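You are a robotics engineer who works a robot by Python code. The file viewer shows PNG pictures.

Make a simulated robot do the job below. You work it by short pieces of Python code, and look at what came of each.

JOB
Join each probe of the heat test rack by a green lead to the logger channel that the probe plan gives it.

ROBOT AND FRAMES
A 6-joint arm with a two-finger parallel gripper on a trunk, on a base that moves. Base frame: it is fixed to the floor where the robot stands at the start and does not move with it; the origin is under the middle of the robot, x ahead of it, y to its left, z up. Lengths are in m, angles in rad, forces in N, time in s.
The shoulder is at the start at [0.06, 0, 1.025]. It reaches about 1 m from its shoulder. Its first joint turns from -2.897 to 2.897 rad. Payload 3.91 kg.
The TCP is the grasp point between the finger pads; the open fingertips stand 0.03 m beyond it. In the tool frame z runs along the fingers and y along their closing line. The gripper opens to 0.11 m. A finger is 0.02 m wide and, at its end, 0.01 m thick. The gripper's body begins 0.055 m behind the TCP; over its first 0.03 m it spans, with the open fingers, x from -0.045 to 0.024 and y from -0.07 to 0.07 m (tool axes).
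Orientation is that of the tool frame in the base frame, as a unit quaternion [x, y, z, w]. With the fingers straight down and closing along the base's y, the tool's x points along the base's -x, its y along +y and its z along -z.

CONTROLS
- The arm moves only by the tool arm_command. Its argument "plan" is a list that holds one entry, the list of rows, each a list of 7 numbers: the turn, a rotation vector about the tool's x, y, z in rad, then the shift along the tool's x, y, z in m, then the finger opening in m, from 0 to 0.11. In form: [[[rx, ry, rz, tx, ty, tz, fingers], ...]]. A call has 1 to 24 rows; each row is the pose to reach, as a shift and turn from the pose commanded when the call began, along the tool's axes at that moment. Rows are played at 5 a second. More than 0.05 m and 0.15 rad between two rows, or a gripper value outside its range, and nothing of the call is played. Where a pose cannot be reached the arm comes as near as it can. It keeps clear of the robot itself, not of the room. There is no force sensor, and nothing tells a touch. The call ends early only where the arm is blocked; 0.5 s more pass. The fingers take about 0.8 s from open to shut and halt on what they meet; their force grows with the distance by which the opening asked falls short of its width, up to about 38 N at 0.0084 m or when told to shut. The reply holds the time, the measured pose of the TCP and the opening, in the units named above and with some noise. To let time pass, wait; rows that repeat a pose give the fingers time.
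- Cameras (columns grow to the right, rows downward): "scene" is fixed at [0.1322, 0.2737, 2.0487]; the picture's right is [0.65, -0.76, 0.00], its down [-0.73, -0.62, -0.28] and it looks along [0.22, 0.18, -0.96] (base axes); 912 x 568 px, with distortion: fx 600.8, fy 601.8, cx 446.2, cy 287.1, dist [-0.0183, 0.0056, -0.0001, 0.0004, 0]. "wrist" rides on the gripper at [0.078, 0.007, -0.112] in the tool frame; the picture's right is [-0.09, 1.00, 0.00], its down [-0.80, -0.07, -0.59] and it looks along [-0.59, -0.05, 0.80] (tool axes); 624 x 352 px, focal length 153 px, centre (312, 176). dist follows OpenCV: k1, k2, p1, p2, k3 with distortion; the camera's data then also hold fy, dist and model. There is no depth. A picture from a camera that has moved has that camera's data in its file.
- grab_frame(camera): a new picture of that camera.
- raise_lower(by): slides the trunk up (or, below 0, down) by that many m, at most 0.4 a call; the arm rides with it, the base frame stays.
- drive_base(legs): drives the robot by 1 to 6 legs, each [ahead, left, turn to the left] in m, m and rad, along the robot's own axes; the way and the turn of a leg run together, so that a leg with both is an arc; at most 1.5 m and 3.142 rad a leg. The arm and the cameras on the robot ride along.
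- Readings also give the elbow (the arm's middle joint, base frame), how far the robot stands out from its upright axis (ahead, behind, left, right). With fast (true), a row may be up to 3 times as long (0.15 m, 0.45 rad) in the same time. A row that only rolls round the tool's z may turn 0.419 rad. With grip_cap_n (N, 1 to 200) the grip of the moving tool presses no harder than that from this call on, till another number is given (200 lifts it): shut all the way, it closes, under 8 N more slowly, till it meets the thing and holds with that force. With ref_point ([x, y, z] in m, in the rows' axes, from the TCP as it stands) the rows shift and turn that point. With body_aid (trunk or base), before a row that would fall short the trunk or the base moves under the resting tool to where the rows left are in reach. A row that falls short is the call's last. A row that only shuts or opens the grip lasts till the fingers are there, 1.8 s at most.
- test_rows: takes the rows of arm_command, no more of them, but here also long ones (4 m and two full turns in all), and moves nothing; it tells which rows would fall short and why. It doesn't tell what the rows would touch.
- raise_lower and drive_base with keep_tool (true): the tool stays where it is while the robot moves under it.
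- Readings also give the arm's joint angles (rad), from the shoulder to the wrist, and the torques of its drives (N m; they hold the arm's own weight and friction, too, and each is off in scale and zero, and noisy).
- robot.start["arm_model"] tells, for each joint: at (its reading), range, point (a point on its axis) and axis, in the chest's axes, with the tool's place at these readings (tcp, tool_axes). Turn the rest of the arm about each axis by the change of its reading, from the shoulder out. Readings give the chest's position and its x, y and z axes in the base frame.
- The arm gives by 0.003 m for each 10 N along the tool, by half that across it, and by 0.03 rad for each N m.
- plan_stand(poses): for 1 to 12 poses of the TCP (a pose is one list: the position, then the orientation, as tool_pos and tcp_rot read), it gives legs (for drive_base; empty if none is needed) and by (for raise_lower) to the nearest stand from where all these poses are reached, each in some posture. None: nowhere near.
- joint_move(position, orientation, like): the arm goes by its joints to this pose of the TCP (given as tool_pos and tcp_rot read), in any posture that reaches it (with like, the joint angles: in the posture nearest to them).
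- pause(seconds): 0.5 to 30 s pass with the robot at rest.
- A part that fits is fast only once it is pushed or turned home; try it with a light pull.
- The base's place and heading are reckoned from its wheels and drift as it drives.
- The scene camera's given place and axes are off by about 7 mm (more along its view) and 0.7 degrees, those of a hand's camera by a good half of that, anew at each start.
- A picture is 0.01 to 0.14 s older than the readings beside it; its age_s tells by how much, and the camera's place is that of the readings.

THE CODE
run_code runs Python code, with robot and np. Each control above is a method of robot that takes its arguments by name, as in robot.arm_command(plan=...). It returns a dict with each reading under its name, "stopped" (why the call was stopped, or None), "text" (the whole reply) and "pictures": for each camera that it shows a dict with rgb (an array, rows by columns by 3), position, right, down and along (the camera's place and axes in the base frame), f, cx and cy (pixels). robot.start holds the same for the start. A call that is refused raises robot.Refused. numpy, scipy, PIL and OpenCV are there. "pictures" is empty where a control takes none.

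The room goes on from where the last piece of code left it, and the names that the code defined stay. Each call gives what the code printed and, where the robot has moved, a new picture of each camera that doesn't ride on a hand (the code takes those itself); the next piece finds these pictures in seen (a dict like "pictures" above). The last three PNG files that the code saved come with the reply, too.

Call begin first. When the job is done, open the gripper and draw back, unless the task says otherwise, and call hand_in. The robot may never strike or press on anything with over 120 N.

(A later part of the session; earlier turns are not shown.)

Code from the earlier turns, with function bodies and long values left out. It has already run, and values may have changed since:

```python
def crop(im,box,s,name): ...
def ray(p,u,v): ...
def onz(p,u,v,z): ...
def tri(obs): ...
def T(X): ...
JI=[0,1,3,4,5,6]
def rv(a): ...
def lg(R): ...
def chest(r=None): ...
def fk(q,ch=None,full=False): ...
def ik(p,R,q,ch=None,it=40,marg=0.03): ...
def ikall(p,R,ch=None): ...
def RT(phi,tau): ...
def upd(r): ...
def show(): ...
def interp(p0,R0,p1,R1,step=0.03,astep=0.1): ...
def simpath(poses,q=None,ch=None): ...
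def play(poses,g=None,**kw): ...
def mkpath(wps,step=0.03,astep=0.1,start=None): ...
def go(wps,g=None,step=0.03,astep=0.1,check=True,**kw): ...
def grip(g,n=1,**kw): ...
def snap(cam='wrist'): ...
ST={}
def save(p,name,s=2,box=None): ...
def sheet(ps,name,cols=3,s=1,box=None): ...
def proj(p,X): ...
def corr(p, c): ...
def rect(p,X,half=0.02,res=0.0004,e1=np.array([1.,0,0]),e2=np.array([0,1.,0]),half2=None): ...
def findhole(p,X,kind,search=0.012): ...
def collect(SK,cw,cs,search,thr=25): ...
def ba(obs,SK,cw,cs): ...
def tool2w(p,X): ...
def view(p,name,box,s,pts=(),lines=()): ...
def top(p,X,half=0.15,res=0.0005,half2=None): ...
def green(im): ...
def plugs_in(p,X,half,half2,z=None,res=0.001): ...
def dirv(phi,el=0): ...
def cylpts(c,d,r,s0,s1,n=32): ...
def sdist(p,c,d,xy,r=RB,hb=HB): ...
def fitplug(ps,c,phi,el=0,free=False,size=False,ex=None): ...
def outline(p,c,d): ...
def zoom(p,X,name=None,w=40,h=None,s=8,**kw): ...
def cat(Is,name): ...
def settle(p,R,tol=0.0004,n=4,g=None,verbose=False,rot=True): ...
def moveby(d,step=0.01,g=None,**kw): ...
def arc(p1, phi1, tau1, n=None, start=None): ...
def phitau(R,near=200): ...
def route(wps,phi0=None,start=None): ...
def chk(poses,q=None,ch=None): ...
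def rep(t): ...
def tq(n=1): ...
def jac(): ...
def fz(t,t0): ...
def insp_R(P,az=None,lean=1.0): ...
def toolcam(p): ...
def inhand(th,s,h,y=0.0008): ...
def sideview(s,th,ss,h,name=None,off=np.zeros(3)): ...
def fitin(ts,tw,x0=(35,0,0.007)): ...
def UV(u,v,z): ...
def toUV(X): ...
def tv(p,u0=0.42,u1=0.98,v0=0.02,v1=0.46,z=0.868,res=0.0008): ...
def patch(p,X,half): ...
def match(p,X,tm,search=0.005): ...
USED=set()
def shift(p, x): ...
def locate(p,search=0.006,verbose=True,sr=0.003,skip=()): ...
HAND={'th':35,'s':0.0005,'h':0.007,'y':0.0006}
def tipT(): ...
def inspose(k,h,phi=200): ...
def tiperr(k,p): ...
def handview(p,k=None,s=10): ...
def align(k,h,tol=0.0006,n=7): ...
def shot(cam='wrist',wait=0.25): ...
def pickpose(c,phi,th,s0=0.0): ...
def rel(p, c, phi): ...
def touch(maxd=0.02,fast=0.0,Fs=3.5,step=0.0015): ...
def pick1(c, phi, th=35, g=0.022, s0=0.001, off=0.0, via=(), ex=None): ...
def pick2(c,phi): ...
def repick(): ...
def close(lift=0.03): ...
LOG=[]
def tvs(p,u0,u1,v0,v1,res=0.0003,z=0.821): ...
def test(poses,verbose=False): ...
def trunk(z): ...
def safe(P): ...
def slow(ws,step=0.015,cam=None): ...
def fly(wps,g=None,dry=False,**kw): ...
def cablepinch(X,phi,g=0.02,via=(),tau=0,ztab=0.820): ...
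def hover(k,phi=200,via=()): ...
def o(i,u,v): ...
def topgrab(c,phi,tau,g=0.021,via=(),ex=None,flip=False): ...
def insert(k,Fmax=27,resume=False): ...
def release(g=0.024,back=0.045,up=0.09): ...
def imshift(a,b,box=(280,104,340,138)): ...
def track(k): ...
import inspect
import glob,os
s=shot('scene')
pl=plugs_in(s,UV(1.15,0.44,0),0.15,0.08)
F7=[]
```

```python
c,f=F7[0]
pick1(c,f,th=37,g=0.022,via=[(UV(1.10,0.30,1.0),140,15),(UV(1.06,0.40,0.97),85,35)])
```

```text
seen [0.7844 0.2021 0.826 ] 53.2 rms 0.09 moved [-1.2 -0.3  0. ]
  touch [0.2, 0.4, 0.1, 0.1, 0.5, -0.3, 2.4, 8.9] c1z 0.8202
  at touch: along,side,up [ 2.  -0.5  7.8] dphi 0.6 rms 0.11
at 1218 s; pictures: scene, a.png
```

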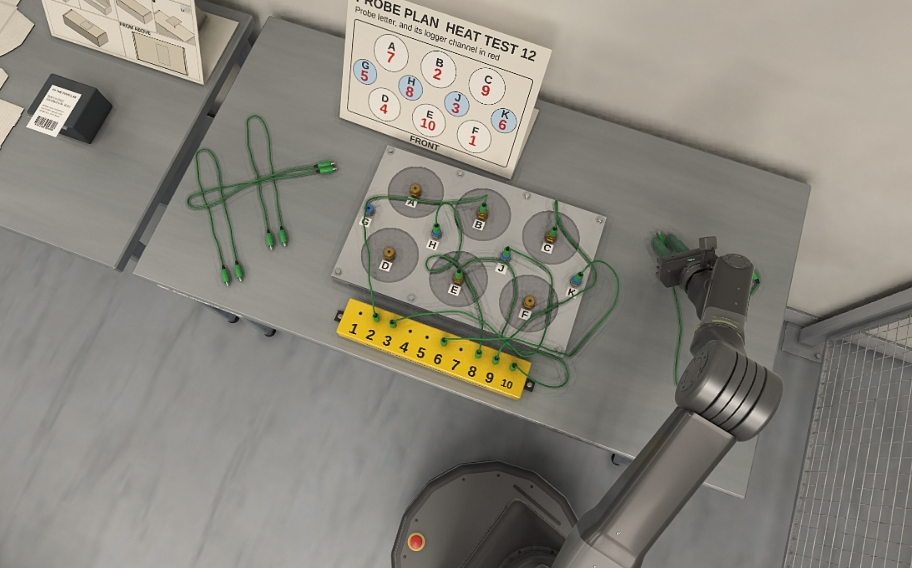

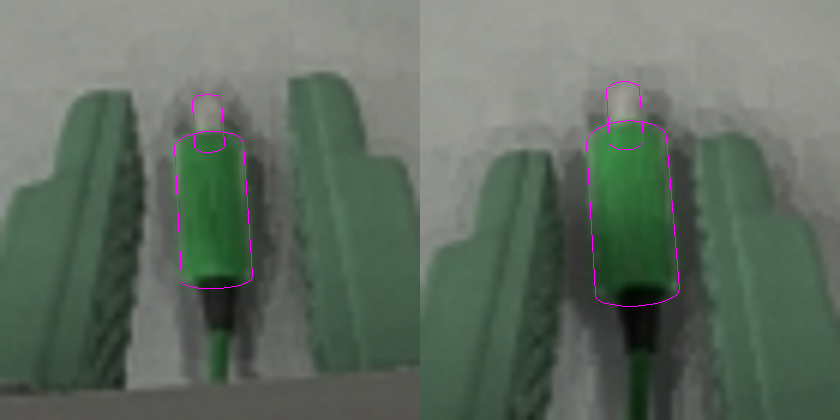

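```python
close()
fly([(UV(1.10,0.38,0.98),70,35)])
trunk(1.12)
fly([(UV(1.18,0.30,1.15),140,10),(UV(1.22,0.24,1.32),190,-10),(UV(1.24,0.16,1.47),200,-15)])
upd(robot.pause(seconds=5));s=shot('scene')
```

```text
width 0.0123 0.0123 {'th': np.float64(37.1748740903055), 's': np.float64(0.002045357220412962), 'h': 0.0078, 'y': 0.0005}
trunk 1.1211 q [-0.113  1.014  1.011  0.688  0.93   1.672]
at 1237 s; pictures: scene, b.png
```

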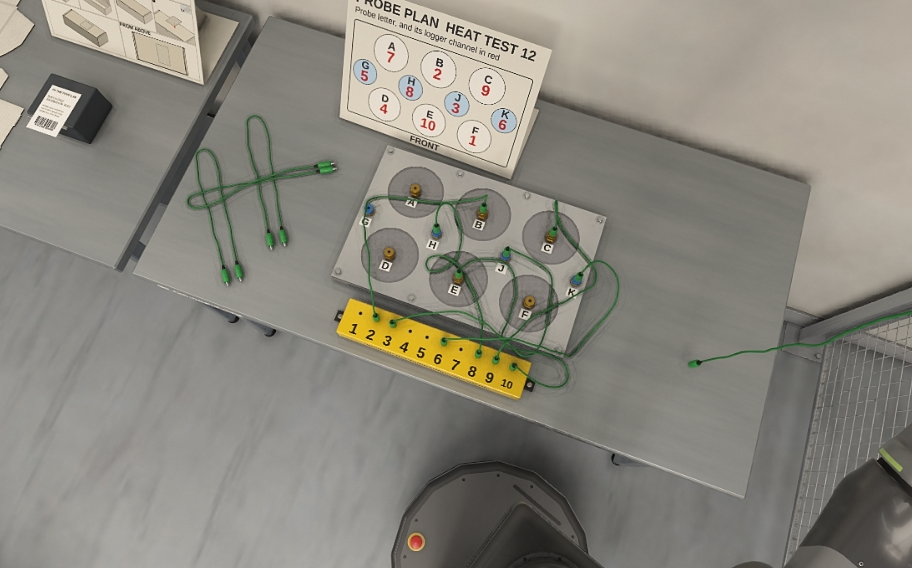

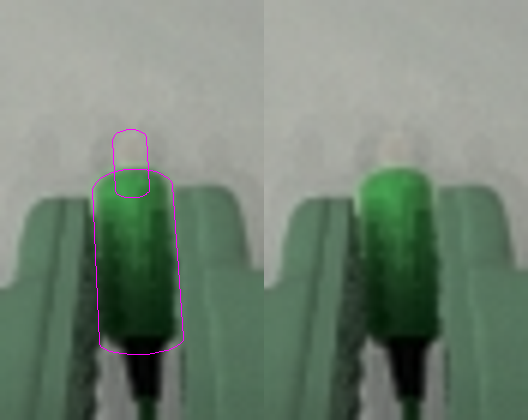

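```python
slow([(1.26,0.11,1.47,200,-15)],0.01);upd(robot.pause(seconds=3))
ims=slow([(1.26,0.11,1.434,200,-15),(1.18,0.11,1.414,200,-15),(1.08,0.12,1.386,200,-15),(0.98,0.14,1.341,200,-18),(0.89,0.18,1.256,200,-22),(0.84,0.21,1.15,200,-25)],0.012,'scene')
s=shot('scene');print(plugs_in(s,UV(1.15,0.2,0),0.17,0.17))
p=shot();save(p,'a.png',2)
```

```text
[(array([ 0.5716, -0.0389,  0.826 ]), np.float64(-89.65511703163232), np.float64(392.00000000000006))]
at 1260 s; pictures: scene, a.png
```

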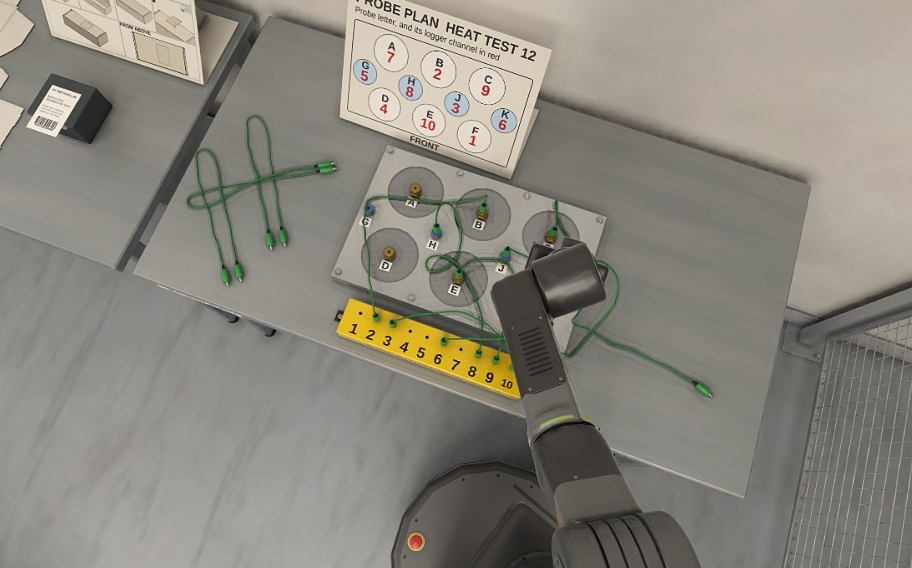

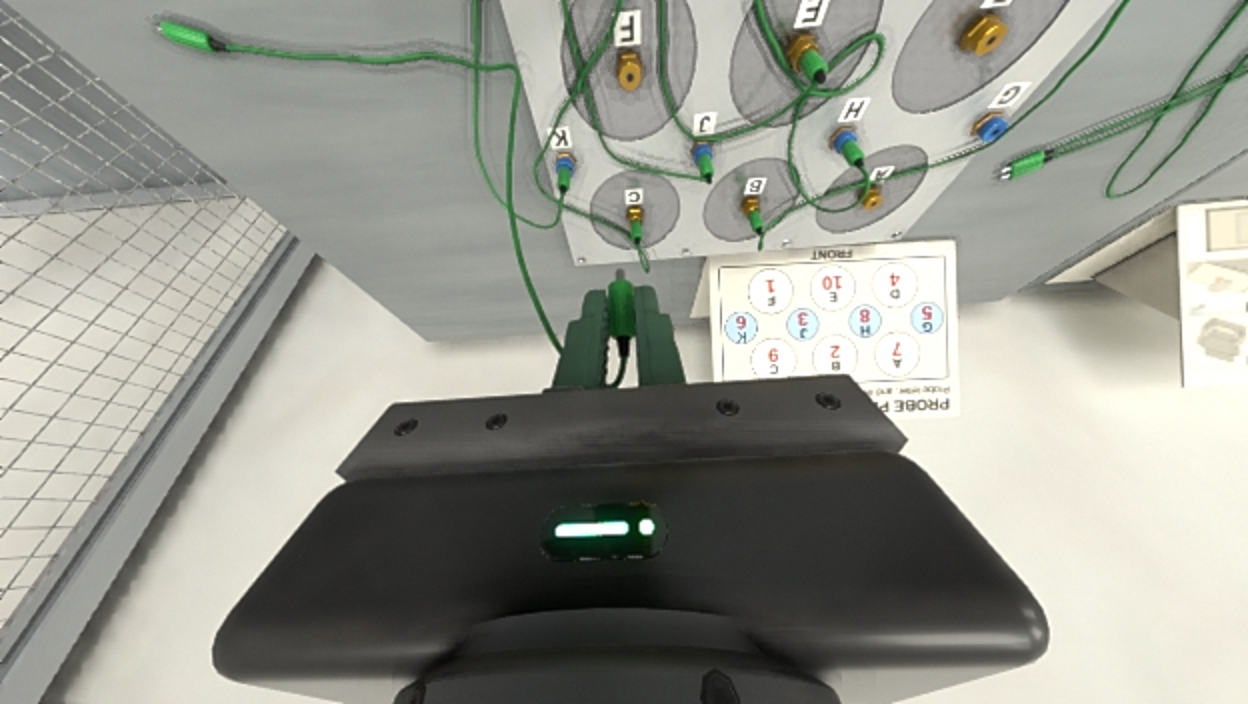

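```python
trunk(0.97)
hover('F',phi=235)
```

```text
trunk 0.9706 q [-0.852  0.309  1.328 -0.23   1.126  0.559]
  loc n=7/8 med=0.07 corr(mm) [-0.6 -0.3 -0.5] rot [ 0.2 -0.1 -0.3] sd [0.12 0.17 0.18]
[ 0.1379  2.3952 11.8073]
at 1265 s; pictures: scene, c.png
```

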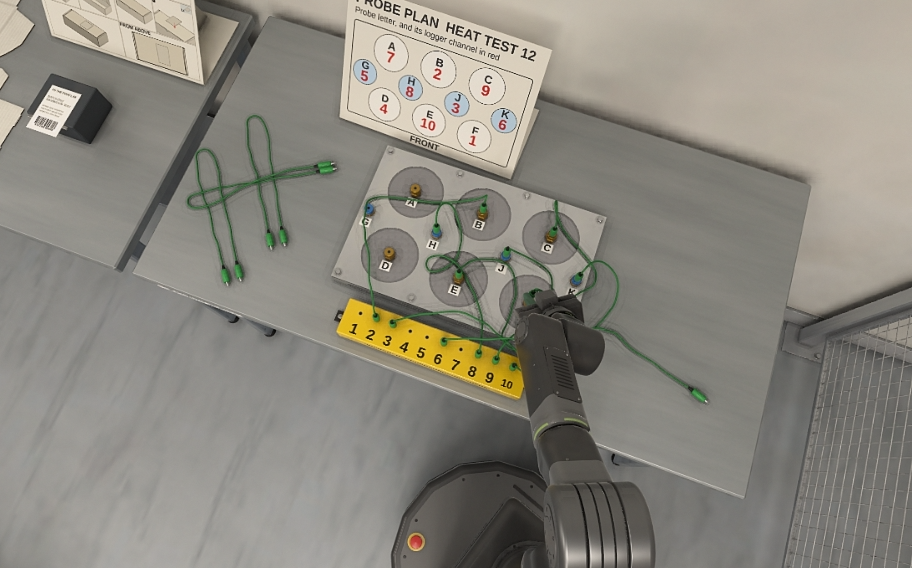

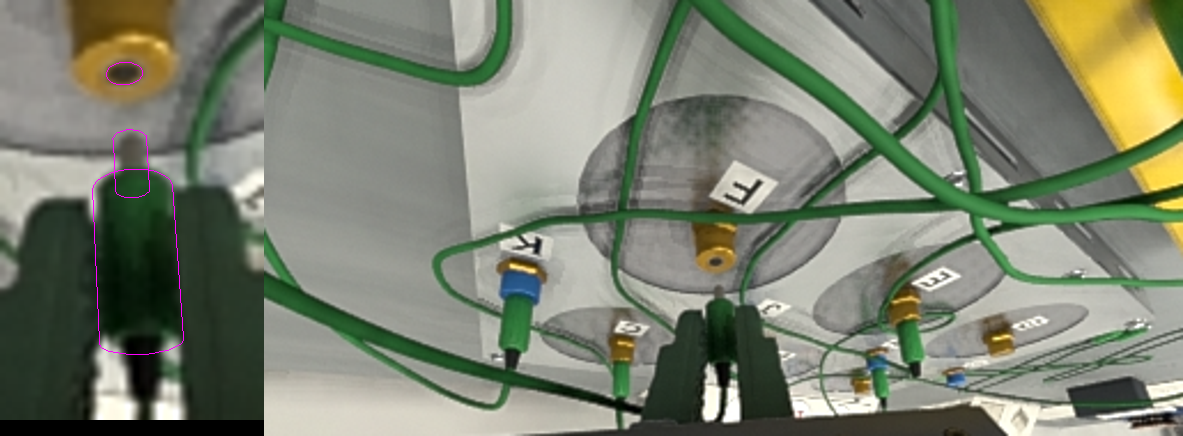

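```python
insert('F')
```

```text
loc n=7/8 med=0.07 corr(mm) [-0.5 -0.3 -0.5] rot [ 0.2 -0.1 -0.3] sd [0.12 0.17 0.18]
  align [ 0.1  2.4 11.8]
  align [ 0.1 -1.   3.4]
  align [ 0.1 -0.2  3.8]
   by image [0.06 1.37] 0.98
   by image [0.04 1.14] 0.99
   by image [0.06 0.93] 0.99
   by image [-0.03  0.79] 0.99
   by image [0.07 2.81] 0.98
   by image [0.02 0.87] 0.99
   by image [0.03 0.06] 1.0
  push [(0.4, 0.1, 2.0, -0.1), (-0.3, -0.1, 0.2, 0.3), (-0.3, -0.1, -0.9, 2.5), (-0.4, -0.1, -2.6, 5.2), (-0.4, -0.1, -4.1, 7.8), (-0.5, -0.1, -5.2, 10.8), (-0.5, -0.1, -6.2, 12.7), (-0.5, -0.1, -9.7, 10.2), (-0.6, -0.1, -10.8, 13.5), (-0.6, -0.1, -10.9, 17.1)]
   by image [-0.09 -0.43] 0.97
  pull [6.0, 3.9, 2.1, -0.8, -6.1] tip [ -0.5  -0.1 -10.3]
at 1283 s; pictures: scene, c.png
```

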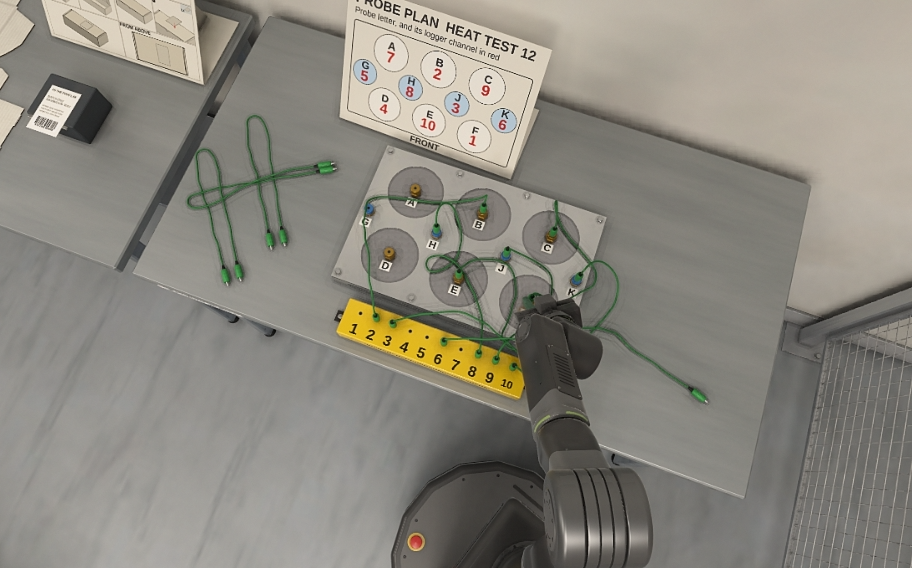

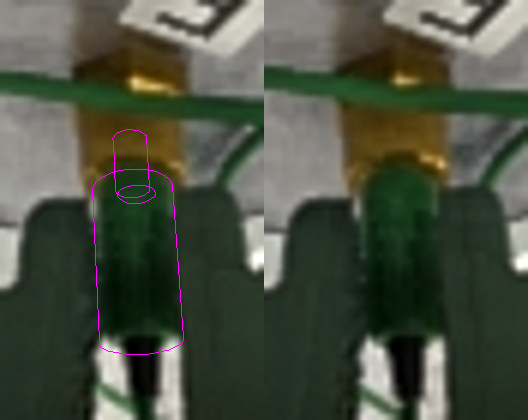

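```python
release(0.022)
fly([(UV(0.86,0.17,1.12),235,-15)])
s=shot('scene');pl=plugs_in(s,UV(1.2,0.2,0),0.12,0.15);print(pl)
c,f,_=pl[0];c,f,_,e=fitplug([s],c,f);f%=360;print(c,toUV(c),f,e)
for z in (0.97,1.05):
    ch=chest();ch[0][2]=z
    print(z,[q[JI].round(2) for q in ikall(*pickpose(c,f,37),ch)])
print(ST['q'][JI])
```

```text
[(array([ 0.5556, -0.0386,  0.826 ]), np.float64(-89.6717746393435), np.float64(400.0))]
[ 0.5555 -0.039   0.826 ] [1.2041 0.1594 0.826 ] 268.6086348812596 0.06586241358887425
0.97 [array([-0.35,  0.94,  1.61, -0.91,  1.23, -0.58]), array([-0.2 ,  0.9 ,  1.36,  2.21, -1.32,  2.25])]
1.05 [array([-0.35,  1.1 ,  1.6 , -0.96,  1.14, -0.46]), array([-0.2 ,  1.06,  1.33,  2.18, -1.24,  2.37])]
[-0.744  0.288  1.36   0.063  1.23  -0.227]
at 1289 s; pictures: scene, b.png
```

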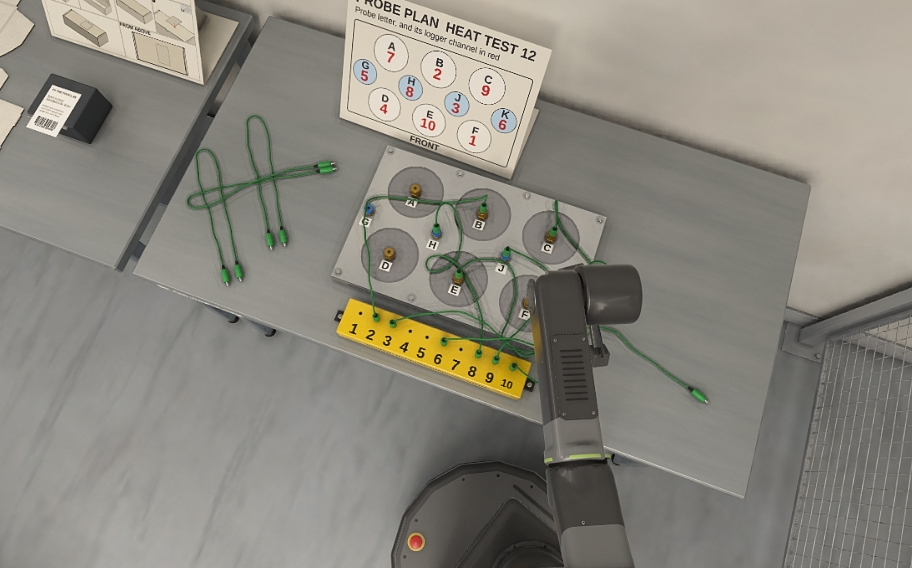

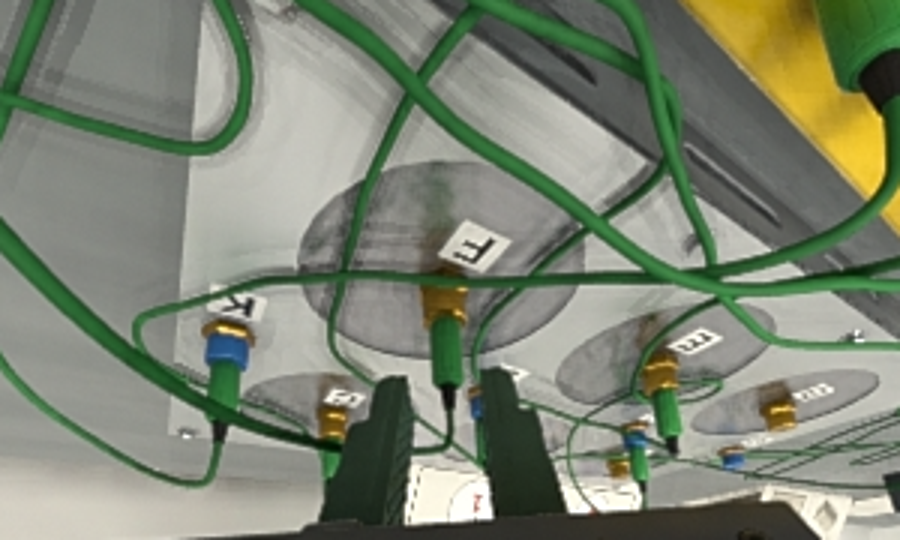

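```python
pick1(c,f,th=37,g=0.022,via=[(UV(1.1,0.15,1.08),250,15)])
```

```text
seen [ 0.5553 -0.0383  0.826 ] 268.3 rms 0.08 moved [-0.2  0.7  0. ]
  touch [0.1, -0.2, 0.0, 3.9] c1z 0.8204
  at touch: along,side,up [ 1.  -2.   7.8] dphi 1.6 rms 0.14
at 1300 s; pictures: scene, a.png
```

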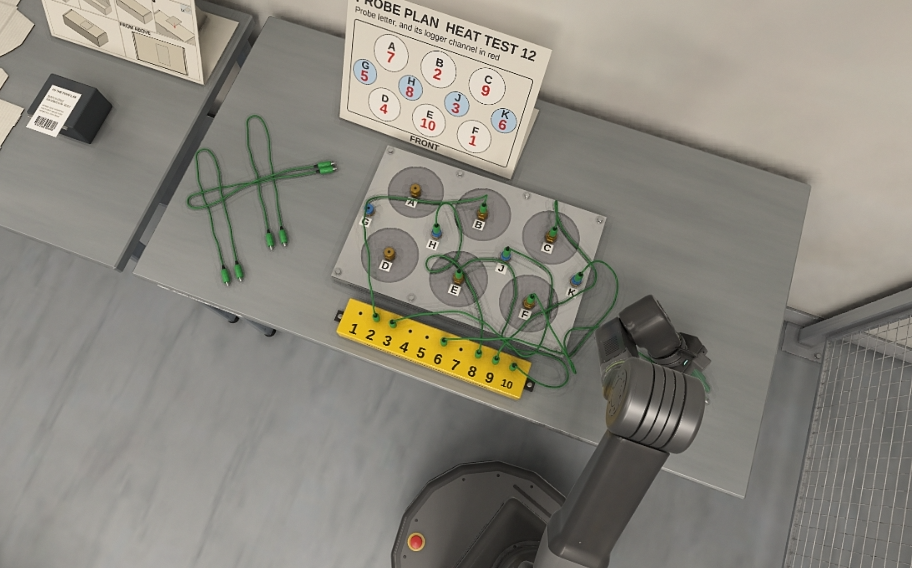

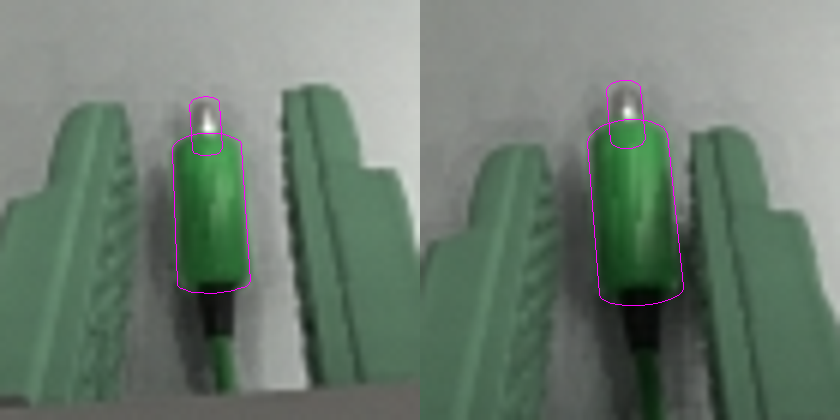

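```python
close()
fly([(UV(1.12,0.18,1.0),260,30),(UV(1.0,0.22,1.18),235,0)])
trunk(1.04)
fly([(UV(0.84,0.24,1.30),210,-20),(UV(0.62,0.22,1.24),200,-25),(UV(0.50,0.14,1.12),200,-30)])
s=shot('scene');p=shot();save(p,'a.png',2)
```

```text
width 0.0122 0.0122 {'th': np.float64(37.04111365970376), 's': np.float64(0.0010036220650609337), 'h': 0.0078, 'y': 0.0005}
trunk 1.0391 q [-0.468  0.469  1.131  0.003  1.538 -0.494]
at 1316 s; pictures: scene, b.png, a.png
```

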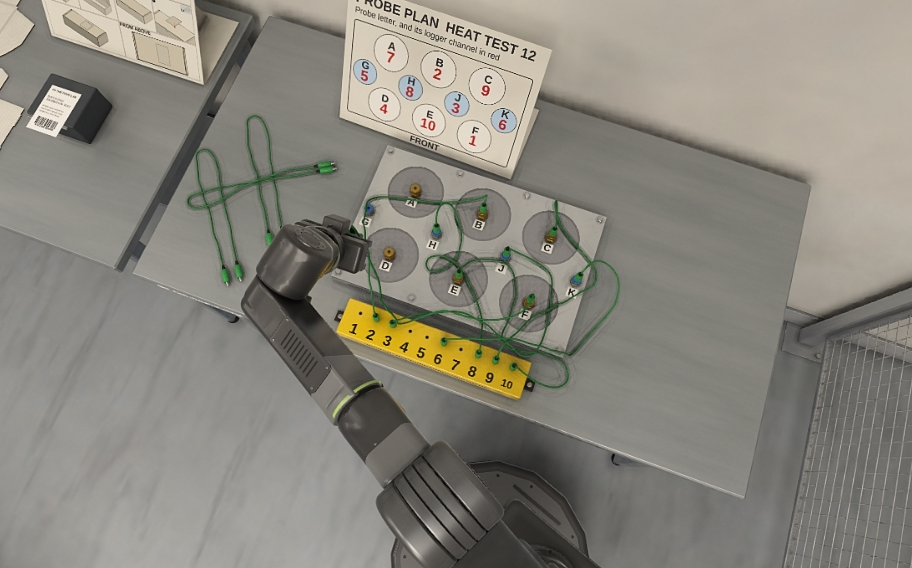

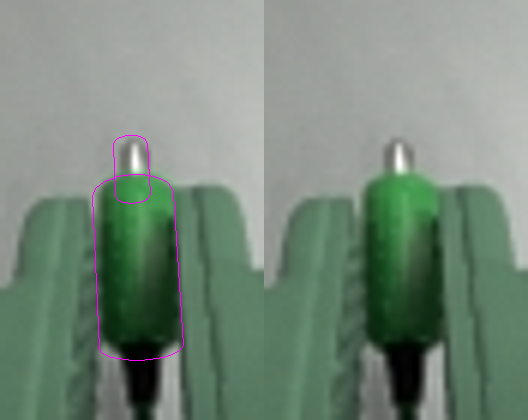

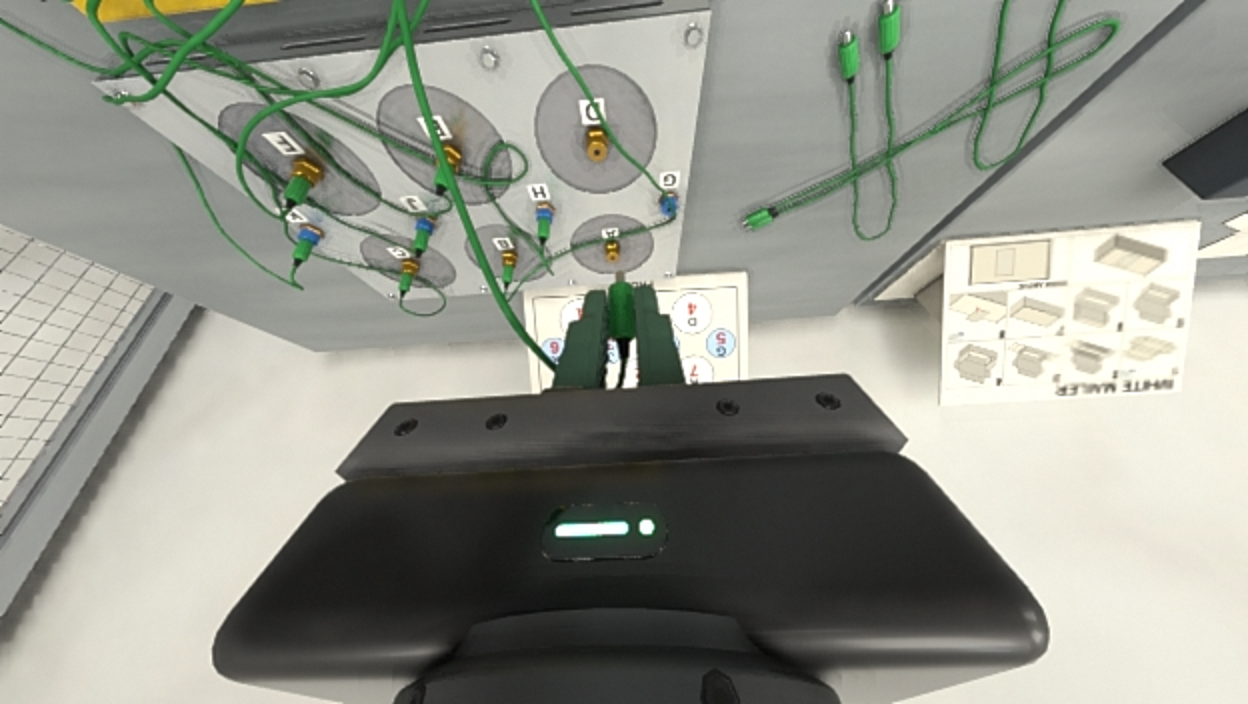

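```python
trunk(1.0)
hover(1,via=[(UV(0.47,0.11,1.02),200,-35)])
```

```text
trunk 1.0033 q [-1.421  0.709  0.976 -0.482  1.229  1.185]
  loc n=8/9 med=0.17 corr(mm) [0.1 0.5 0.7] rot [-0.  -0.9  0.5] sd [0.24 0.08 0.2 ]
[-1.3404  0.4959 11.3917]
at 1320 s; pictures: scene, c.png
```

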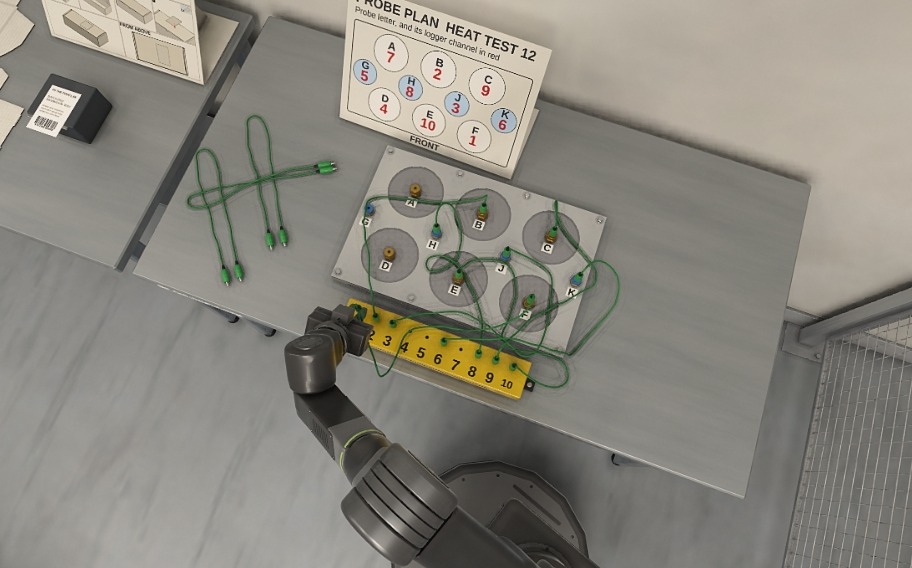

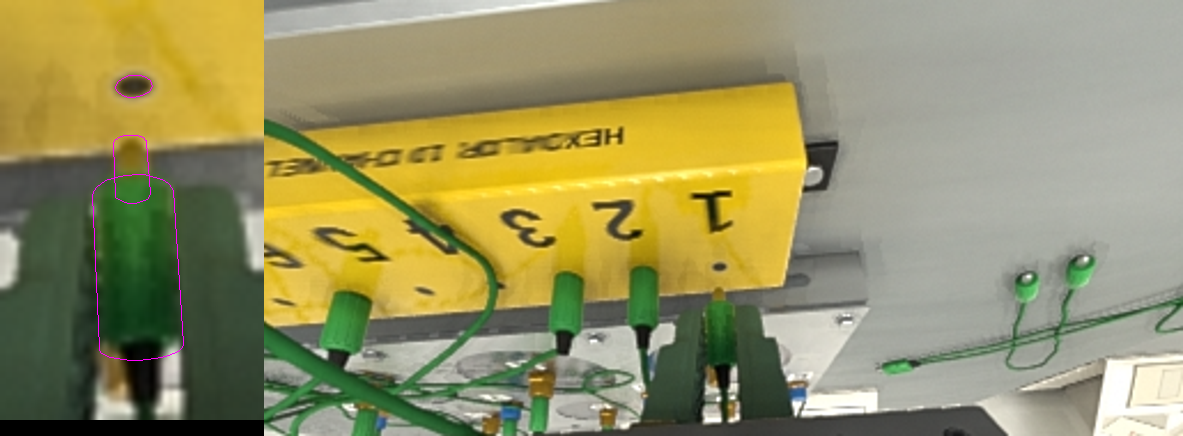

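```python
trunk(1.03)
slow([(0.50,0.10,1.05,200,-35),(0.50,0.18,1.22,200,-30),(0.44,0.20,1.18,200,-30),(0.37,0.19,1.06,200,-35)],0.02)
s=shot('scene');p=shot();save(p,'a.png',2)
```

```text
trunk 1.0263 q [-1.534  0.86   1.543 -0.986  0.728  1.944]
at 1329 s; pictures: scene, a.png
```

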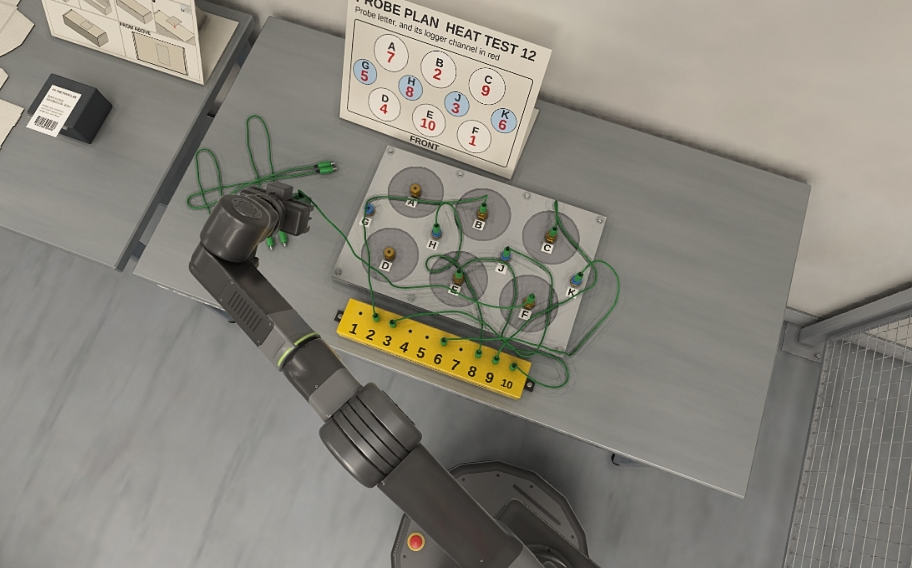

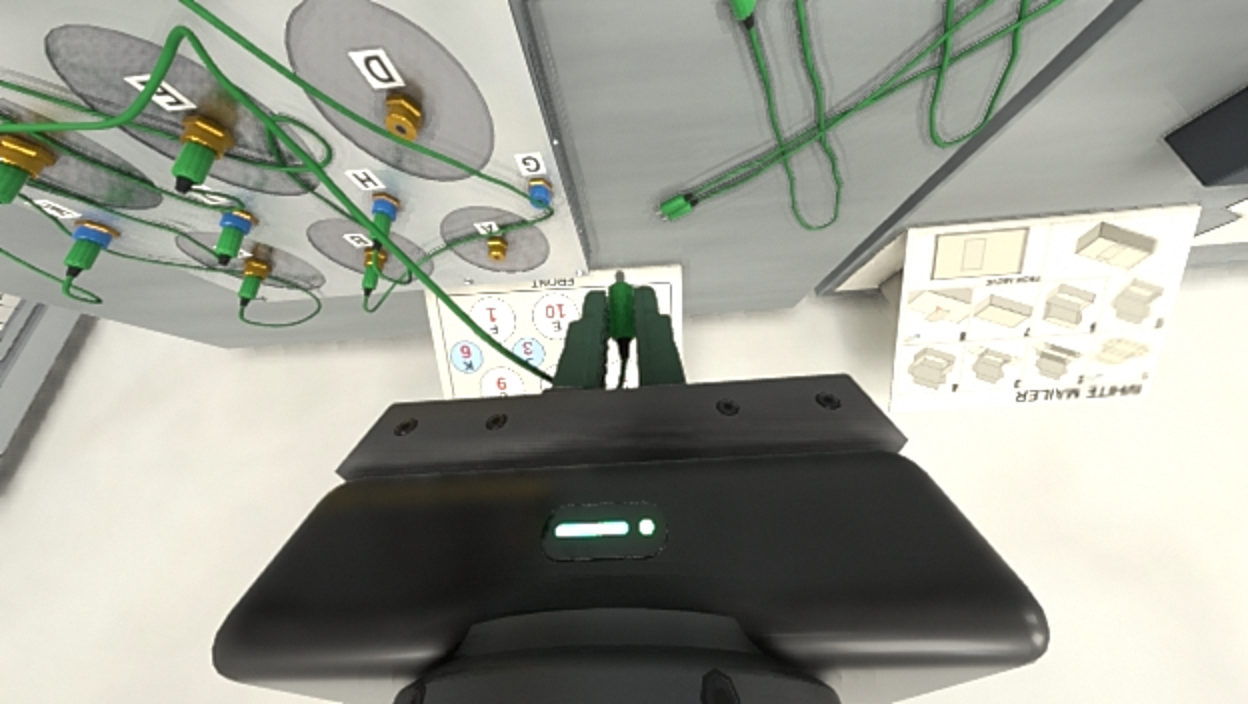

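```python
ims=slow([(0.37,0.19,0.95,200,-37),(0.41,0.12,0.94,200,-37)],0.015,'scene')
s=shot('scene');p=shot();save(p,'a.png',2)
```

```text
at 1333 s; pictures: scene, a.png
```

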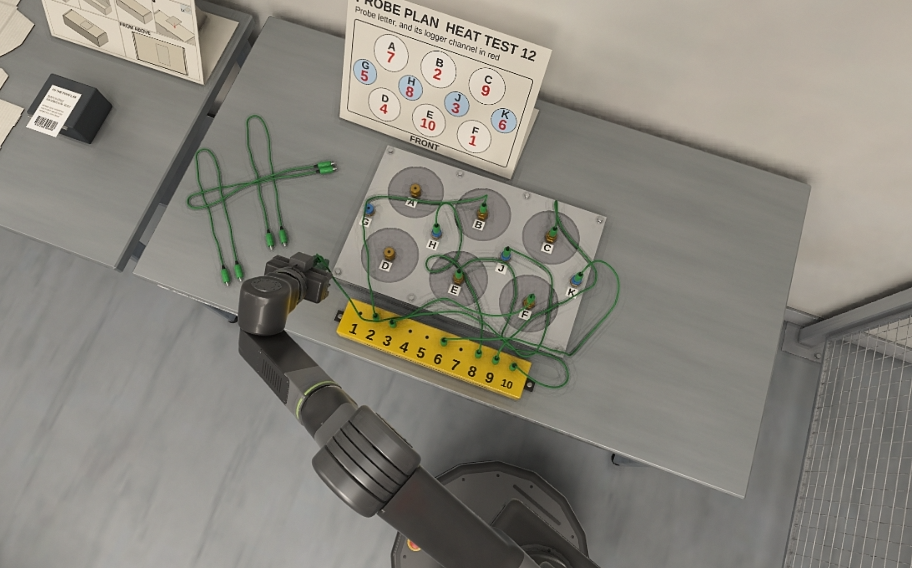

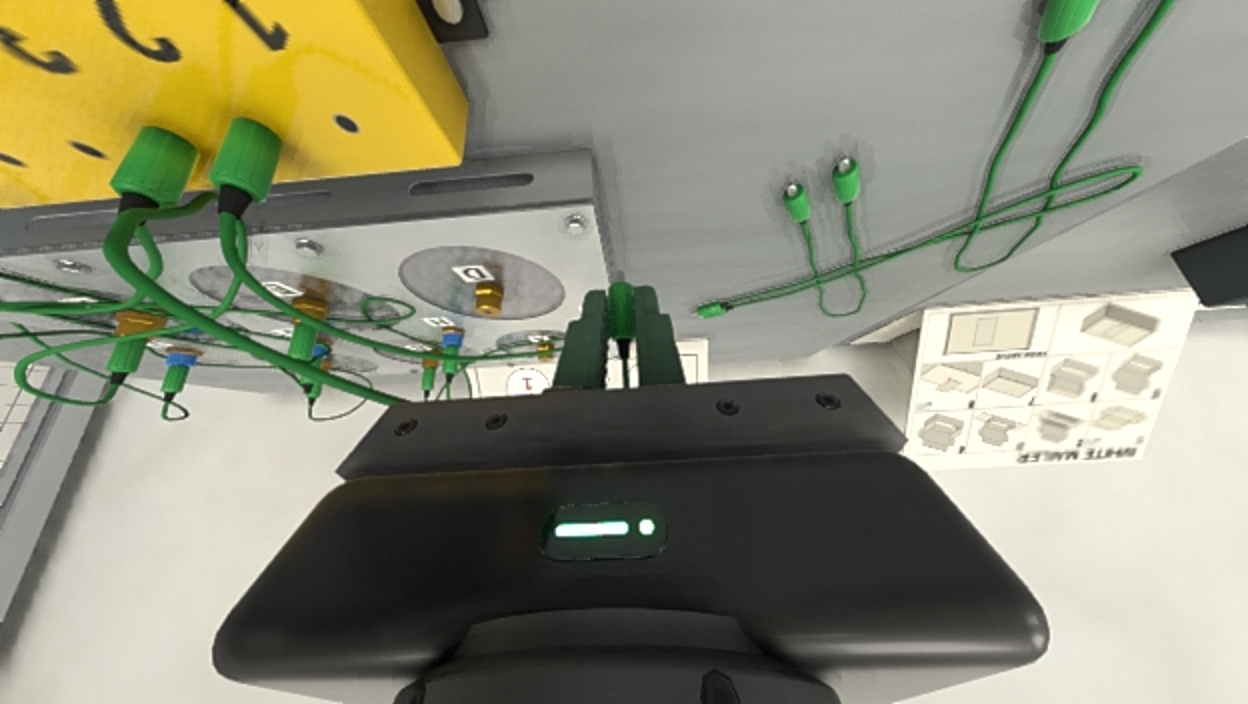

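```python
trunk(1.0)
pI,RI=inspose(1,0.012,200)
P=mkpath([(pI+[0,0,0.015],RI),(pI,RI)],step=0.012);safe(P);play(P)
p=locate(shot());print(tiperr(1,p)[1]);cat([handview(p,1,6),view(p,None,(112,10,512,200),2.3)],'c.png')
```

```text
trunk 1.0025 q [-1.525  1.007  1.033 -0.747  0.965  1.573]
  loc n=9/10 med=0.09 corr(mm) [-0.6 -0.5  0.1] rot [ 0.5 -1.  -0.8] sd [0.21 0.07 0.18]
[ 0.4411 -1.3177 11.7692]
at 1337 s; pictures: scene, c.png
```

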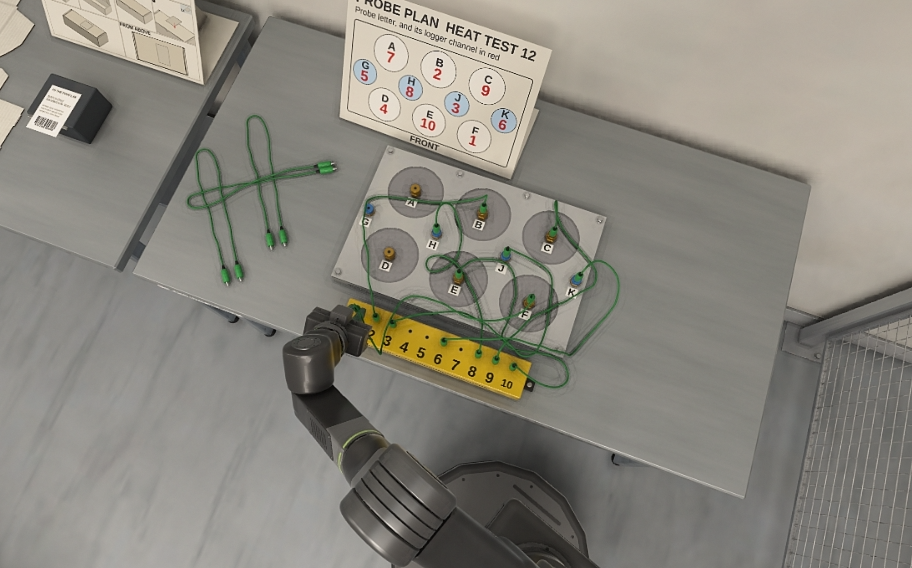

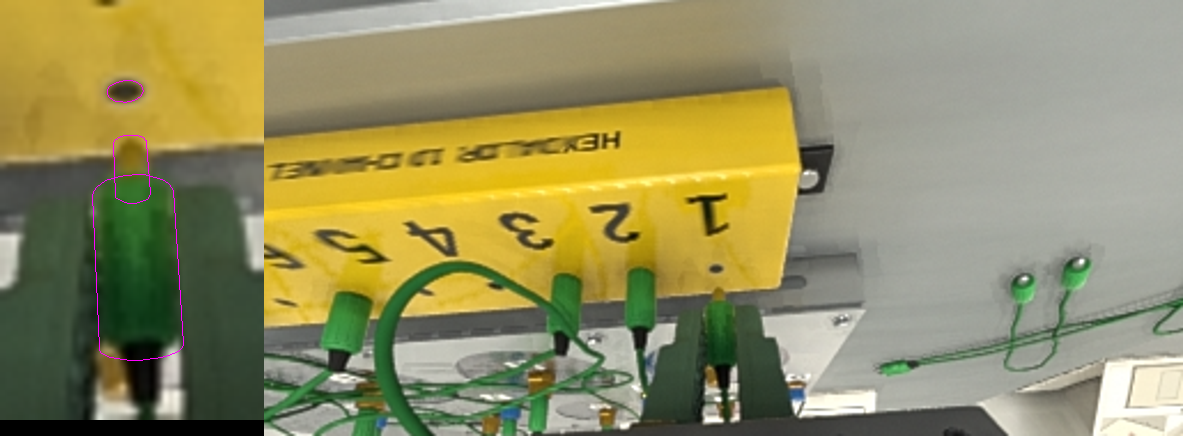

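```python
insert(1)
```

```text
loc n=9/10 med=0.10 corr(mm) [-0.5 -0.5  0.1] rot [ 0.5 -0.9 -0.8] sd [0.21 0.07 0.18]
  align [ 0.4 -1.3 11.8]
  align [0.4 0.3 3.8]
  align [-0.8  0.5  3.5]
  align [0.  0.7 2.7]
  align [-0.2  0.1  3. ]
   by image [0.16 1.23] 0.99
   by image [0.09 0.14] 1.0
  push [(0.8, -0.1, 1.4, -0.5), (-0.3, -0.1, -0.8, 1.2), (-0.3, -0.1, -1.7, 2.7), (-0.3, -0.1, -2.9, 4.9), (-0.2, -0.1, -4.1, 6.6), (-0.2, -0.1, -5.1, 9.7), (-0.3, 0.1, -7.2, 9.1), (-0.3, 0.0, -8.6, 9.3), (-0.5, 0.0, -10.1, 12.9), (-0.6, 0.0, -10.3, 16.9)]
   by image [ 0.17 -0.81] 0.99
  pull [3.1, 0.9, -0.2, -5.7] tip [-0.8  0.  -9.3]
Traceback (most recent call last):
  File "code122", line 1, in <module>
    insert(1)
    ~~~~~~^^^
RuntimeError: came out
at 1356 s; pictures: scene, c.png
```

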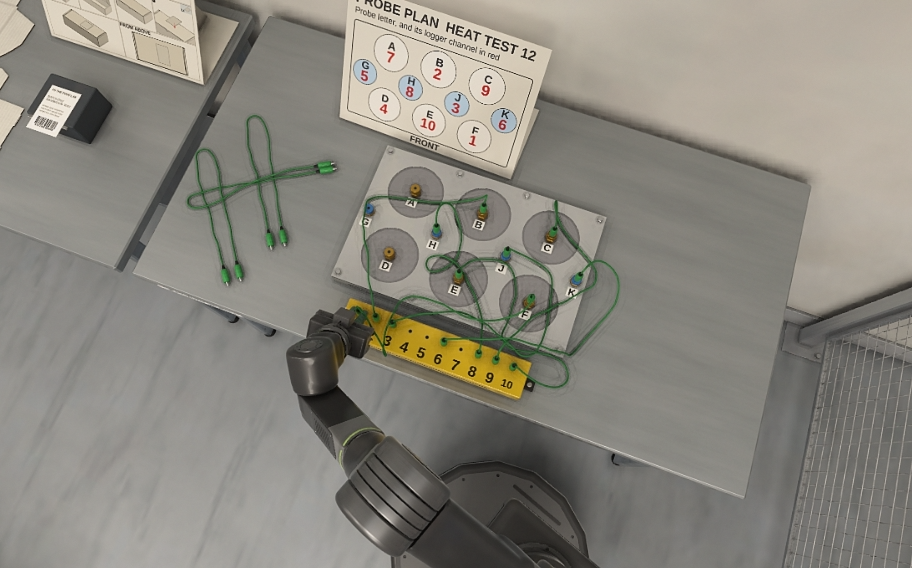

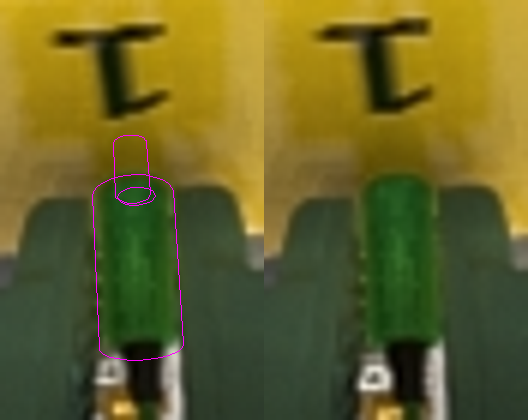

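```python
def retest(k,Fp=21,Fl=-5):
    t0=ST['t0'];log=[]
    def rec():
        p=locate(shot(),verbose=False,skip=(k,));F=fz(tq(2),t0);log.append((round(float(tiperr(k,p)[1][2]),2),round(F,1),p['nloc']));return F
    F=rec()
    for i in range(12):
        if F>Fp: break
        play([(ST['pc']-[0,0,0.0015],ST['Rc'])]*2);F=rec()
    play([(ST['pc']+[0,0,(F-4)/2800],ST['Rc'])]*2);F=rec()
    for i in range(10):
        if F<Fl: break
        play([(ST['pc']+[0,0,0.001],ST['Rc'])]*2);F=rec()
    play([(ST['pc']+[0,0,(F-5)/2500],ST['Rc'])]*2);rec()
    print(log)
retest(1)
```

```text
[(-9.71, 4.7, 8), (-9.64, 10.0, 8), (-9.76, 15.2, 7), (-9.78, 18.0, 7), (-9.78, 20.4, 7), (-9.79, 25.7, 7), (-9.87, 3.7, 9), (-9.87, 1.3, 8), (-9.7, -0.0, 8), (-9.76, -0.3, 8), (-9.72, -3.9, 8), (-9.6, -8.5, 8), (-9.8, 4.9, 8)]
at 1368 s; pictures: scene
```

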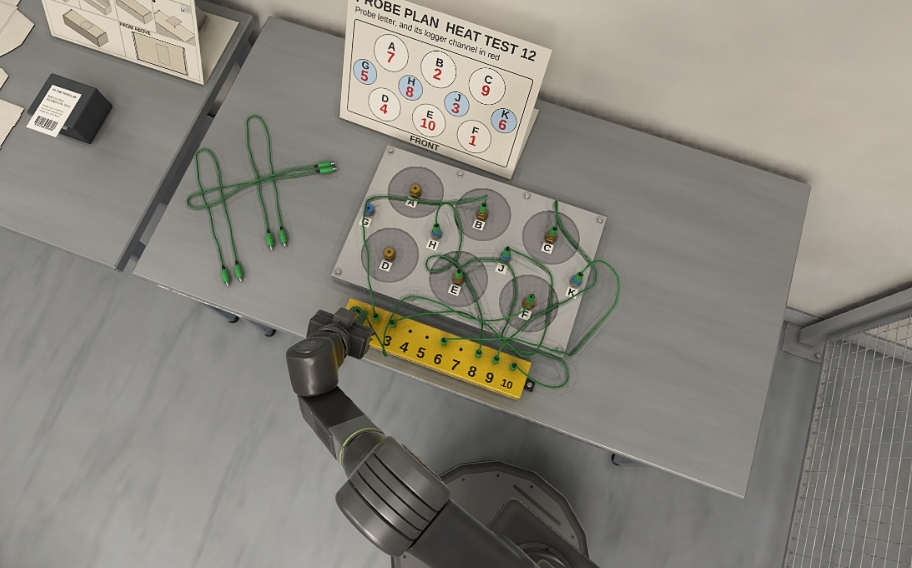

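```python
USED.add(1);LOG.append((1,dict(HAND),None))
release(0.022)
fly([(UV(0.46,0.08,1.12),200,-20)])
p=shot();save(p,'a.png',2)
```

```text
at 1374 s; pictures: scene, b.png, a.png
```

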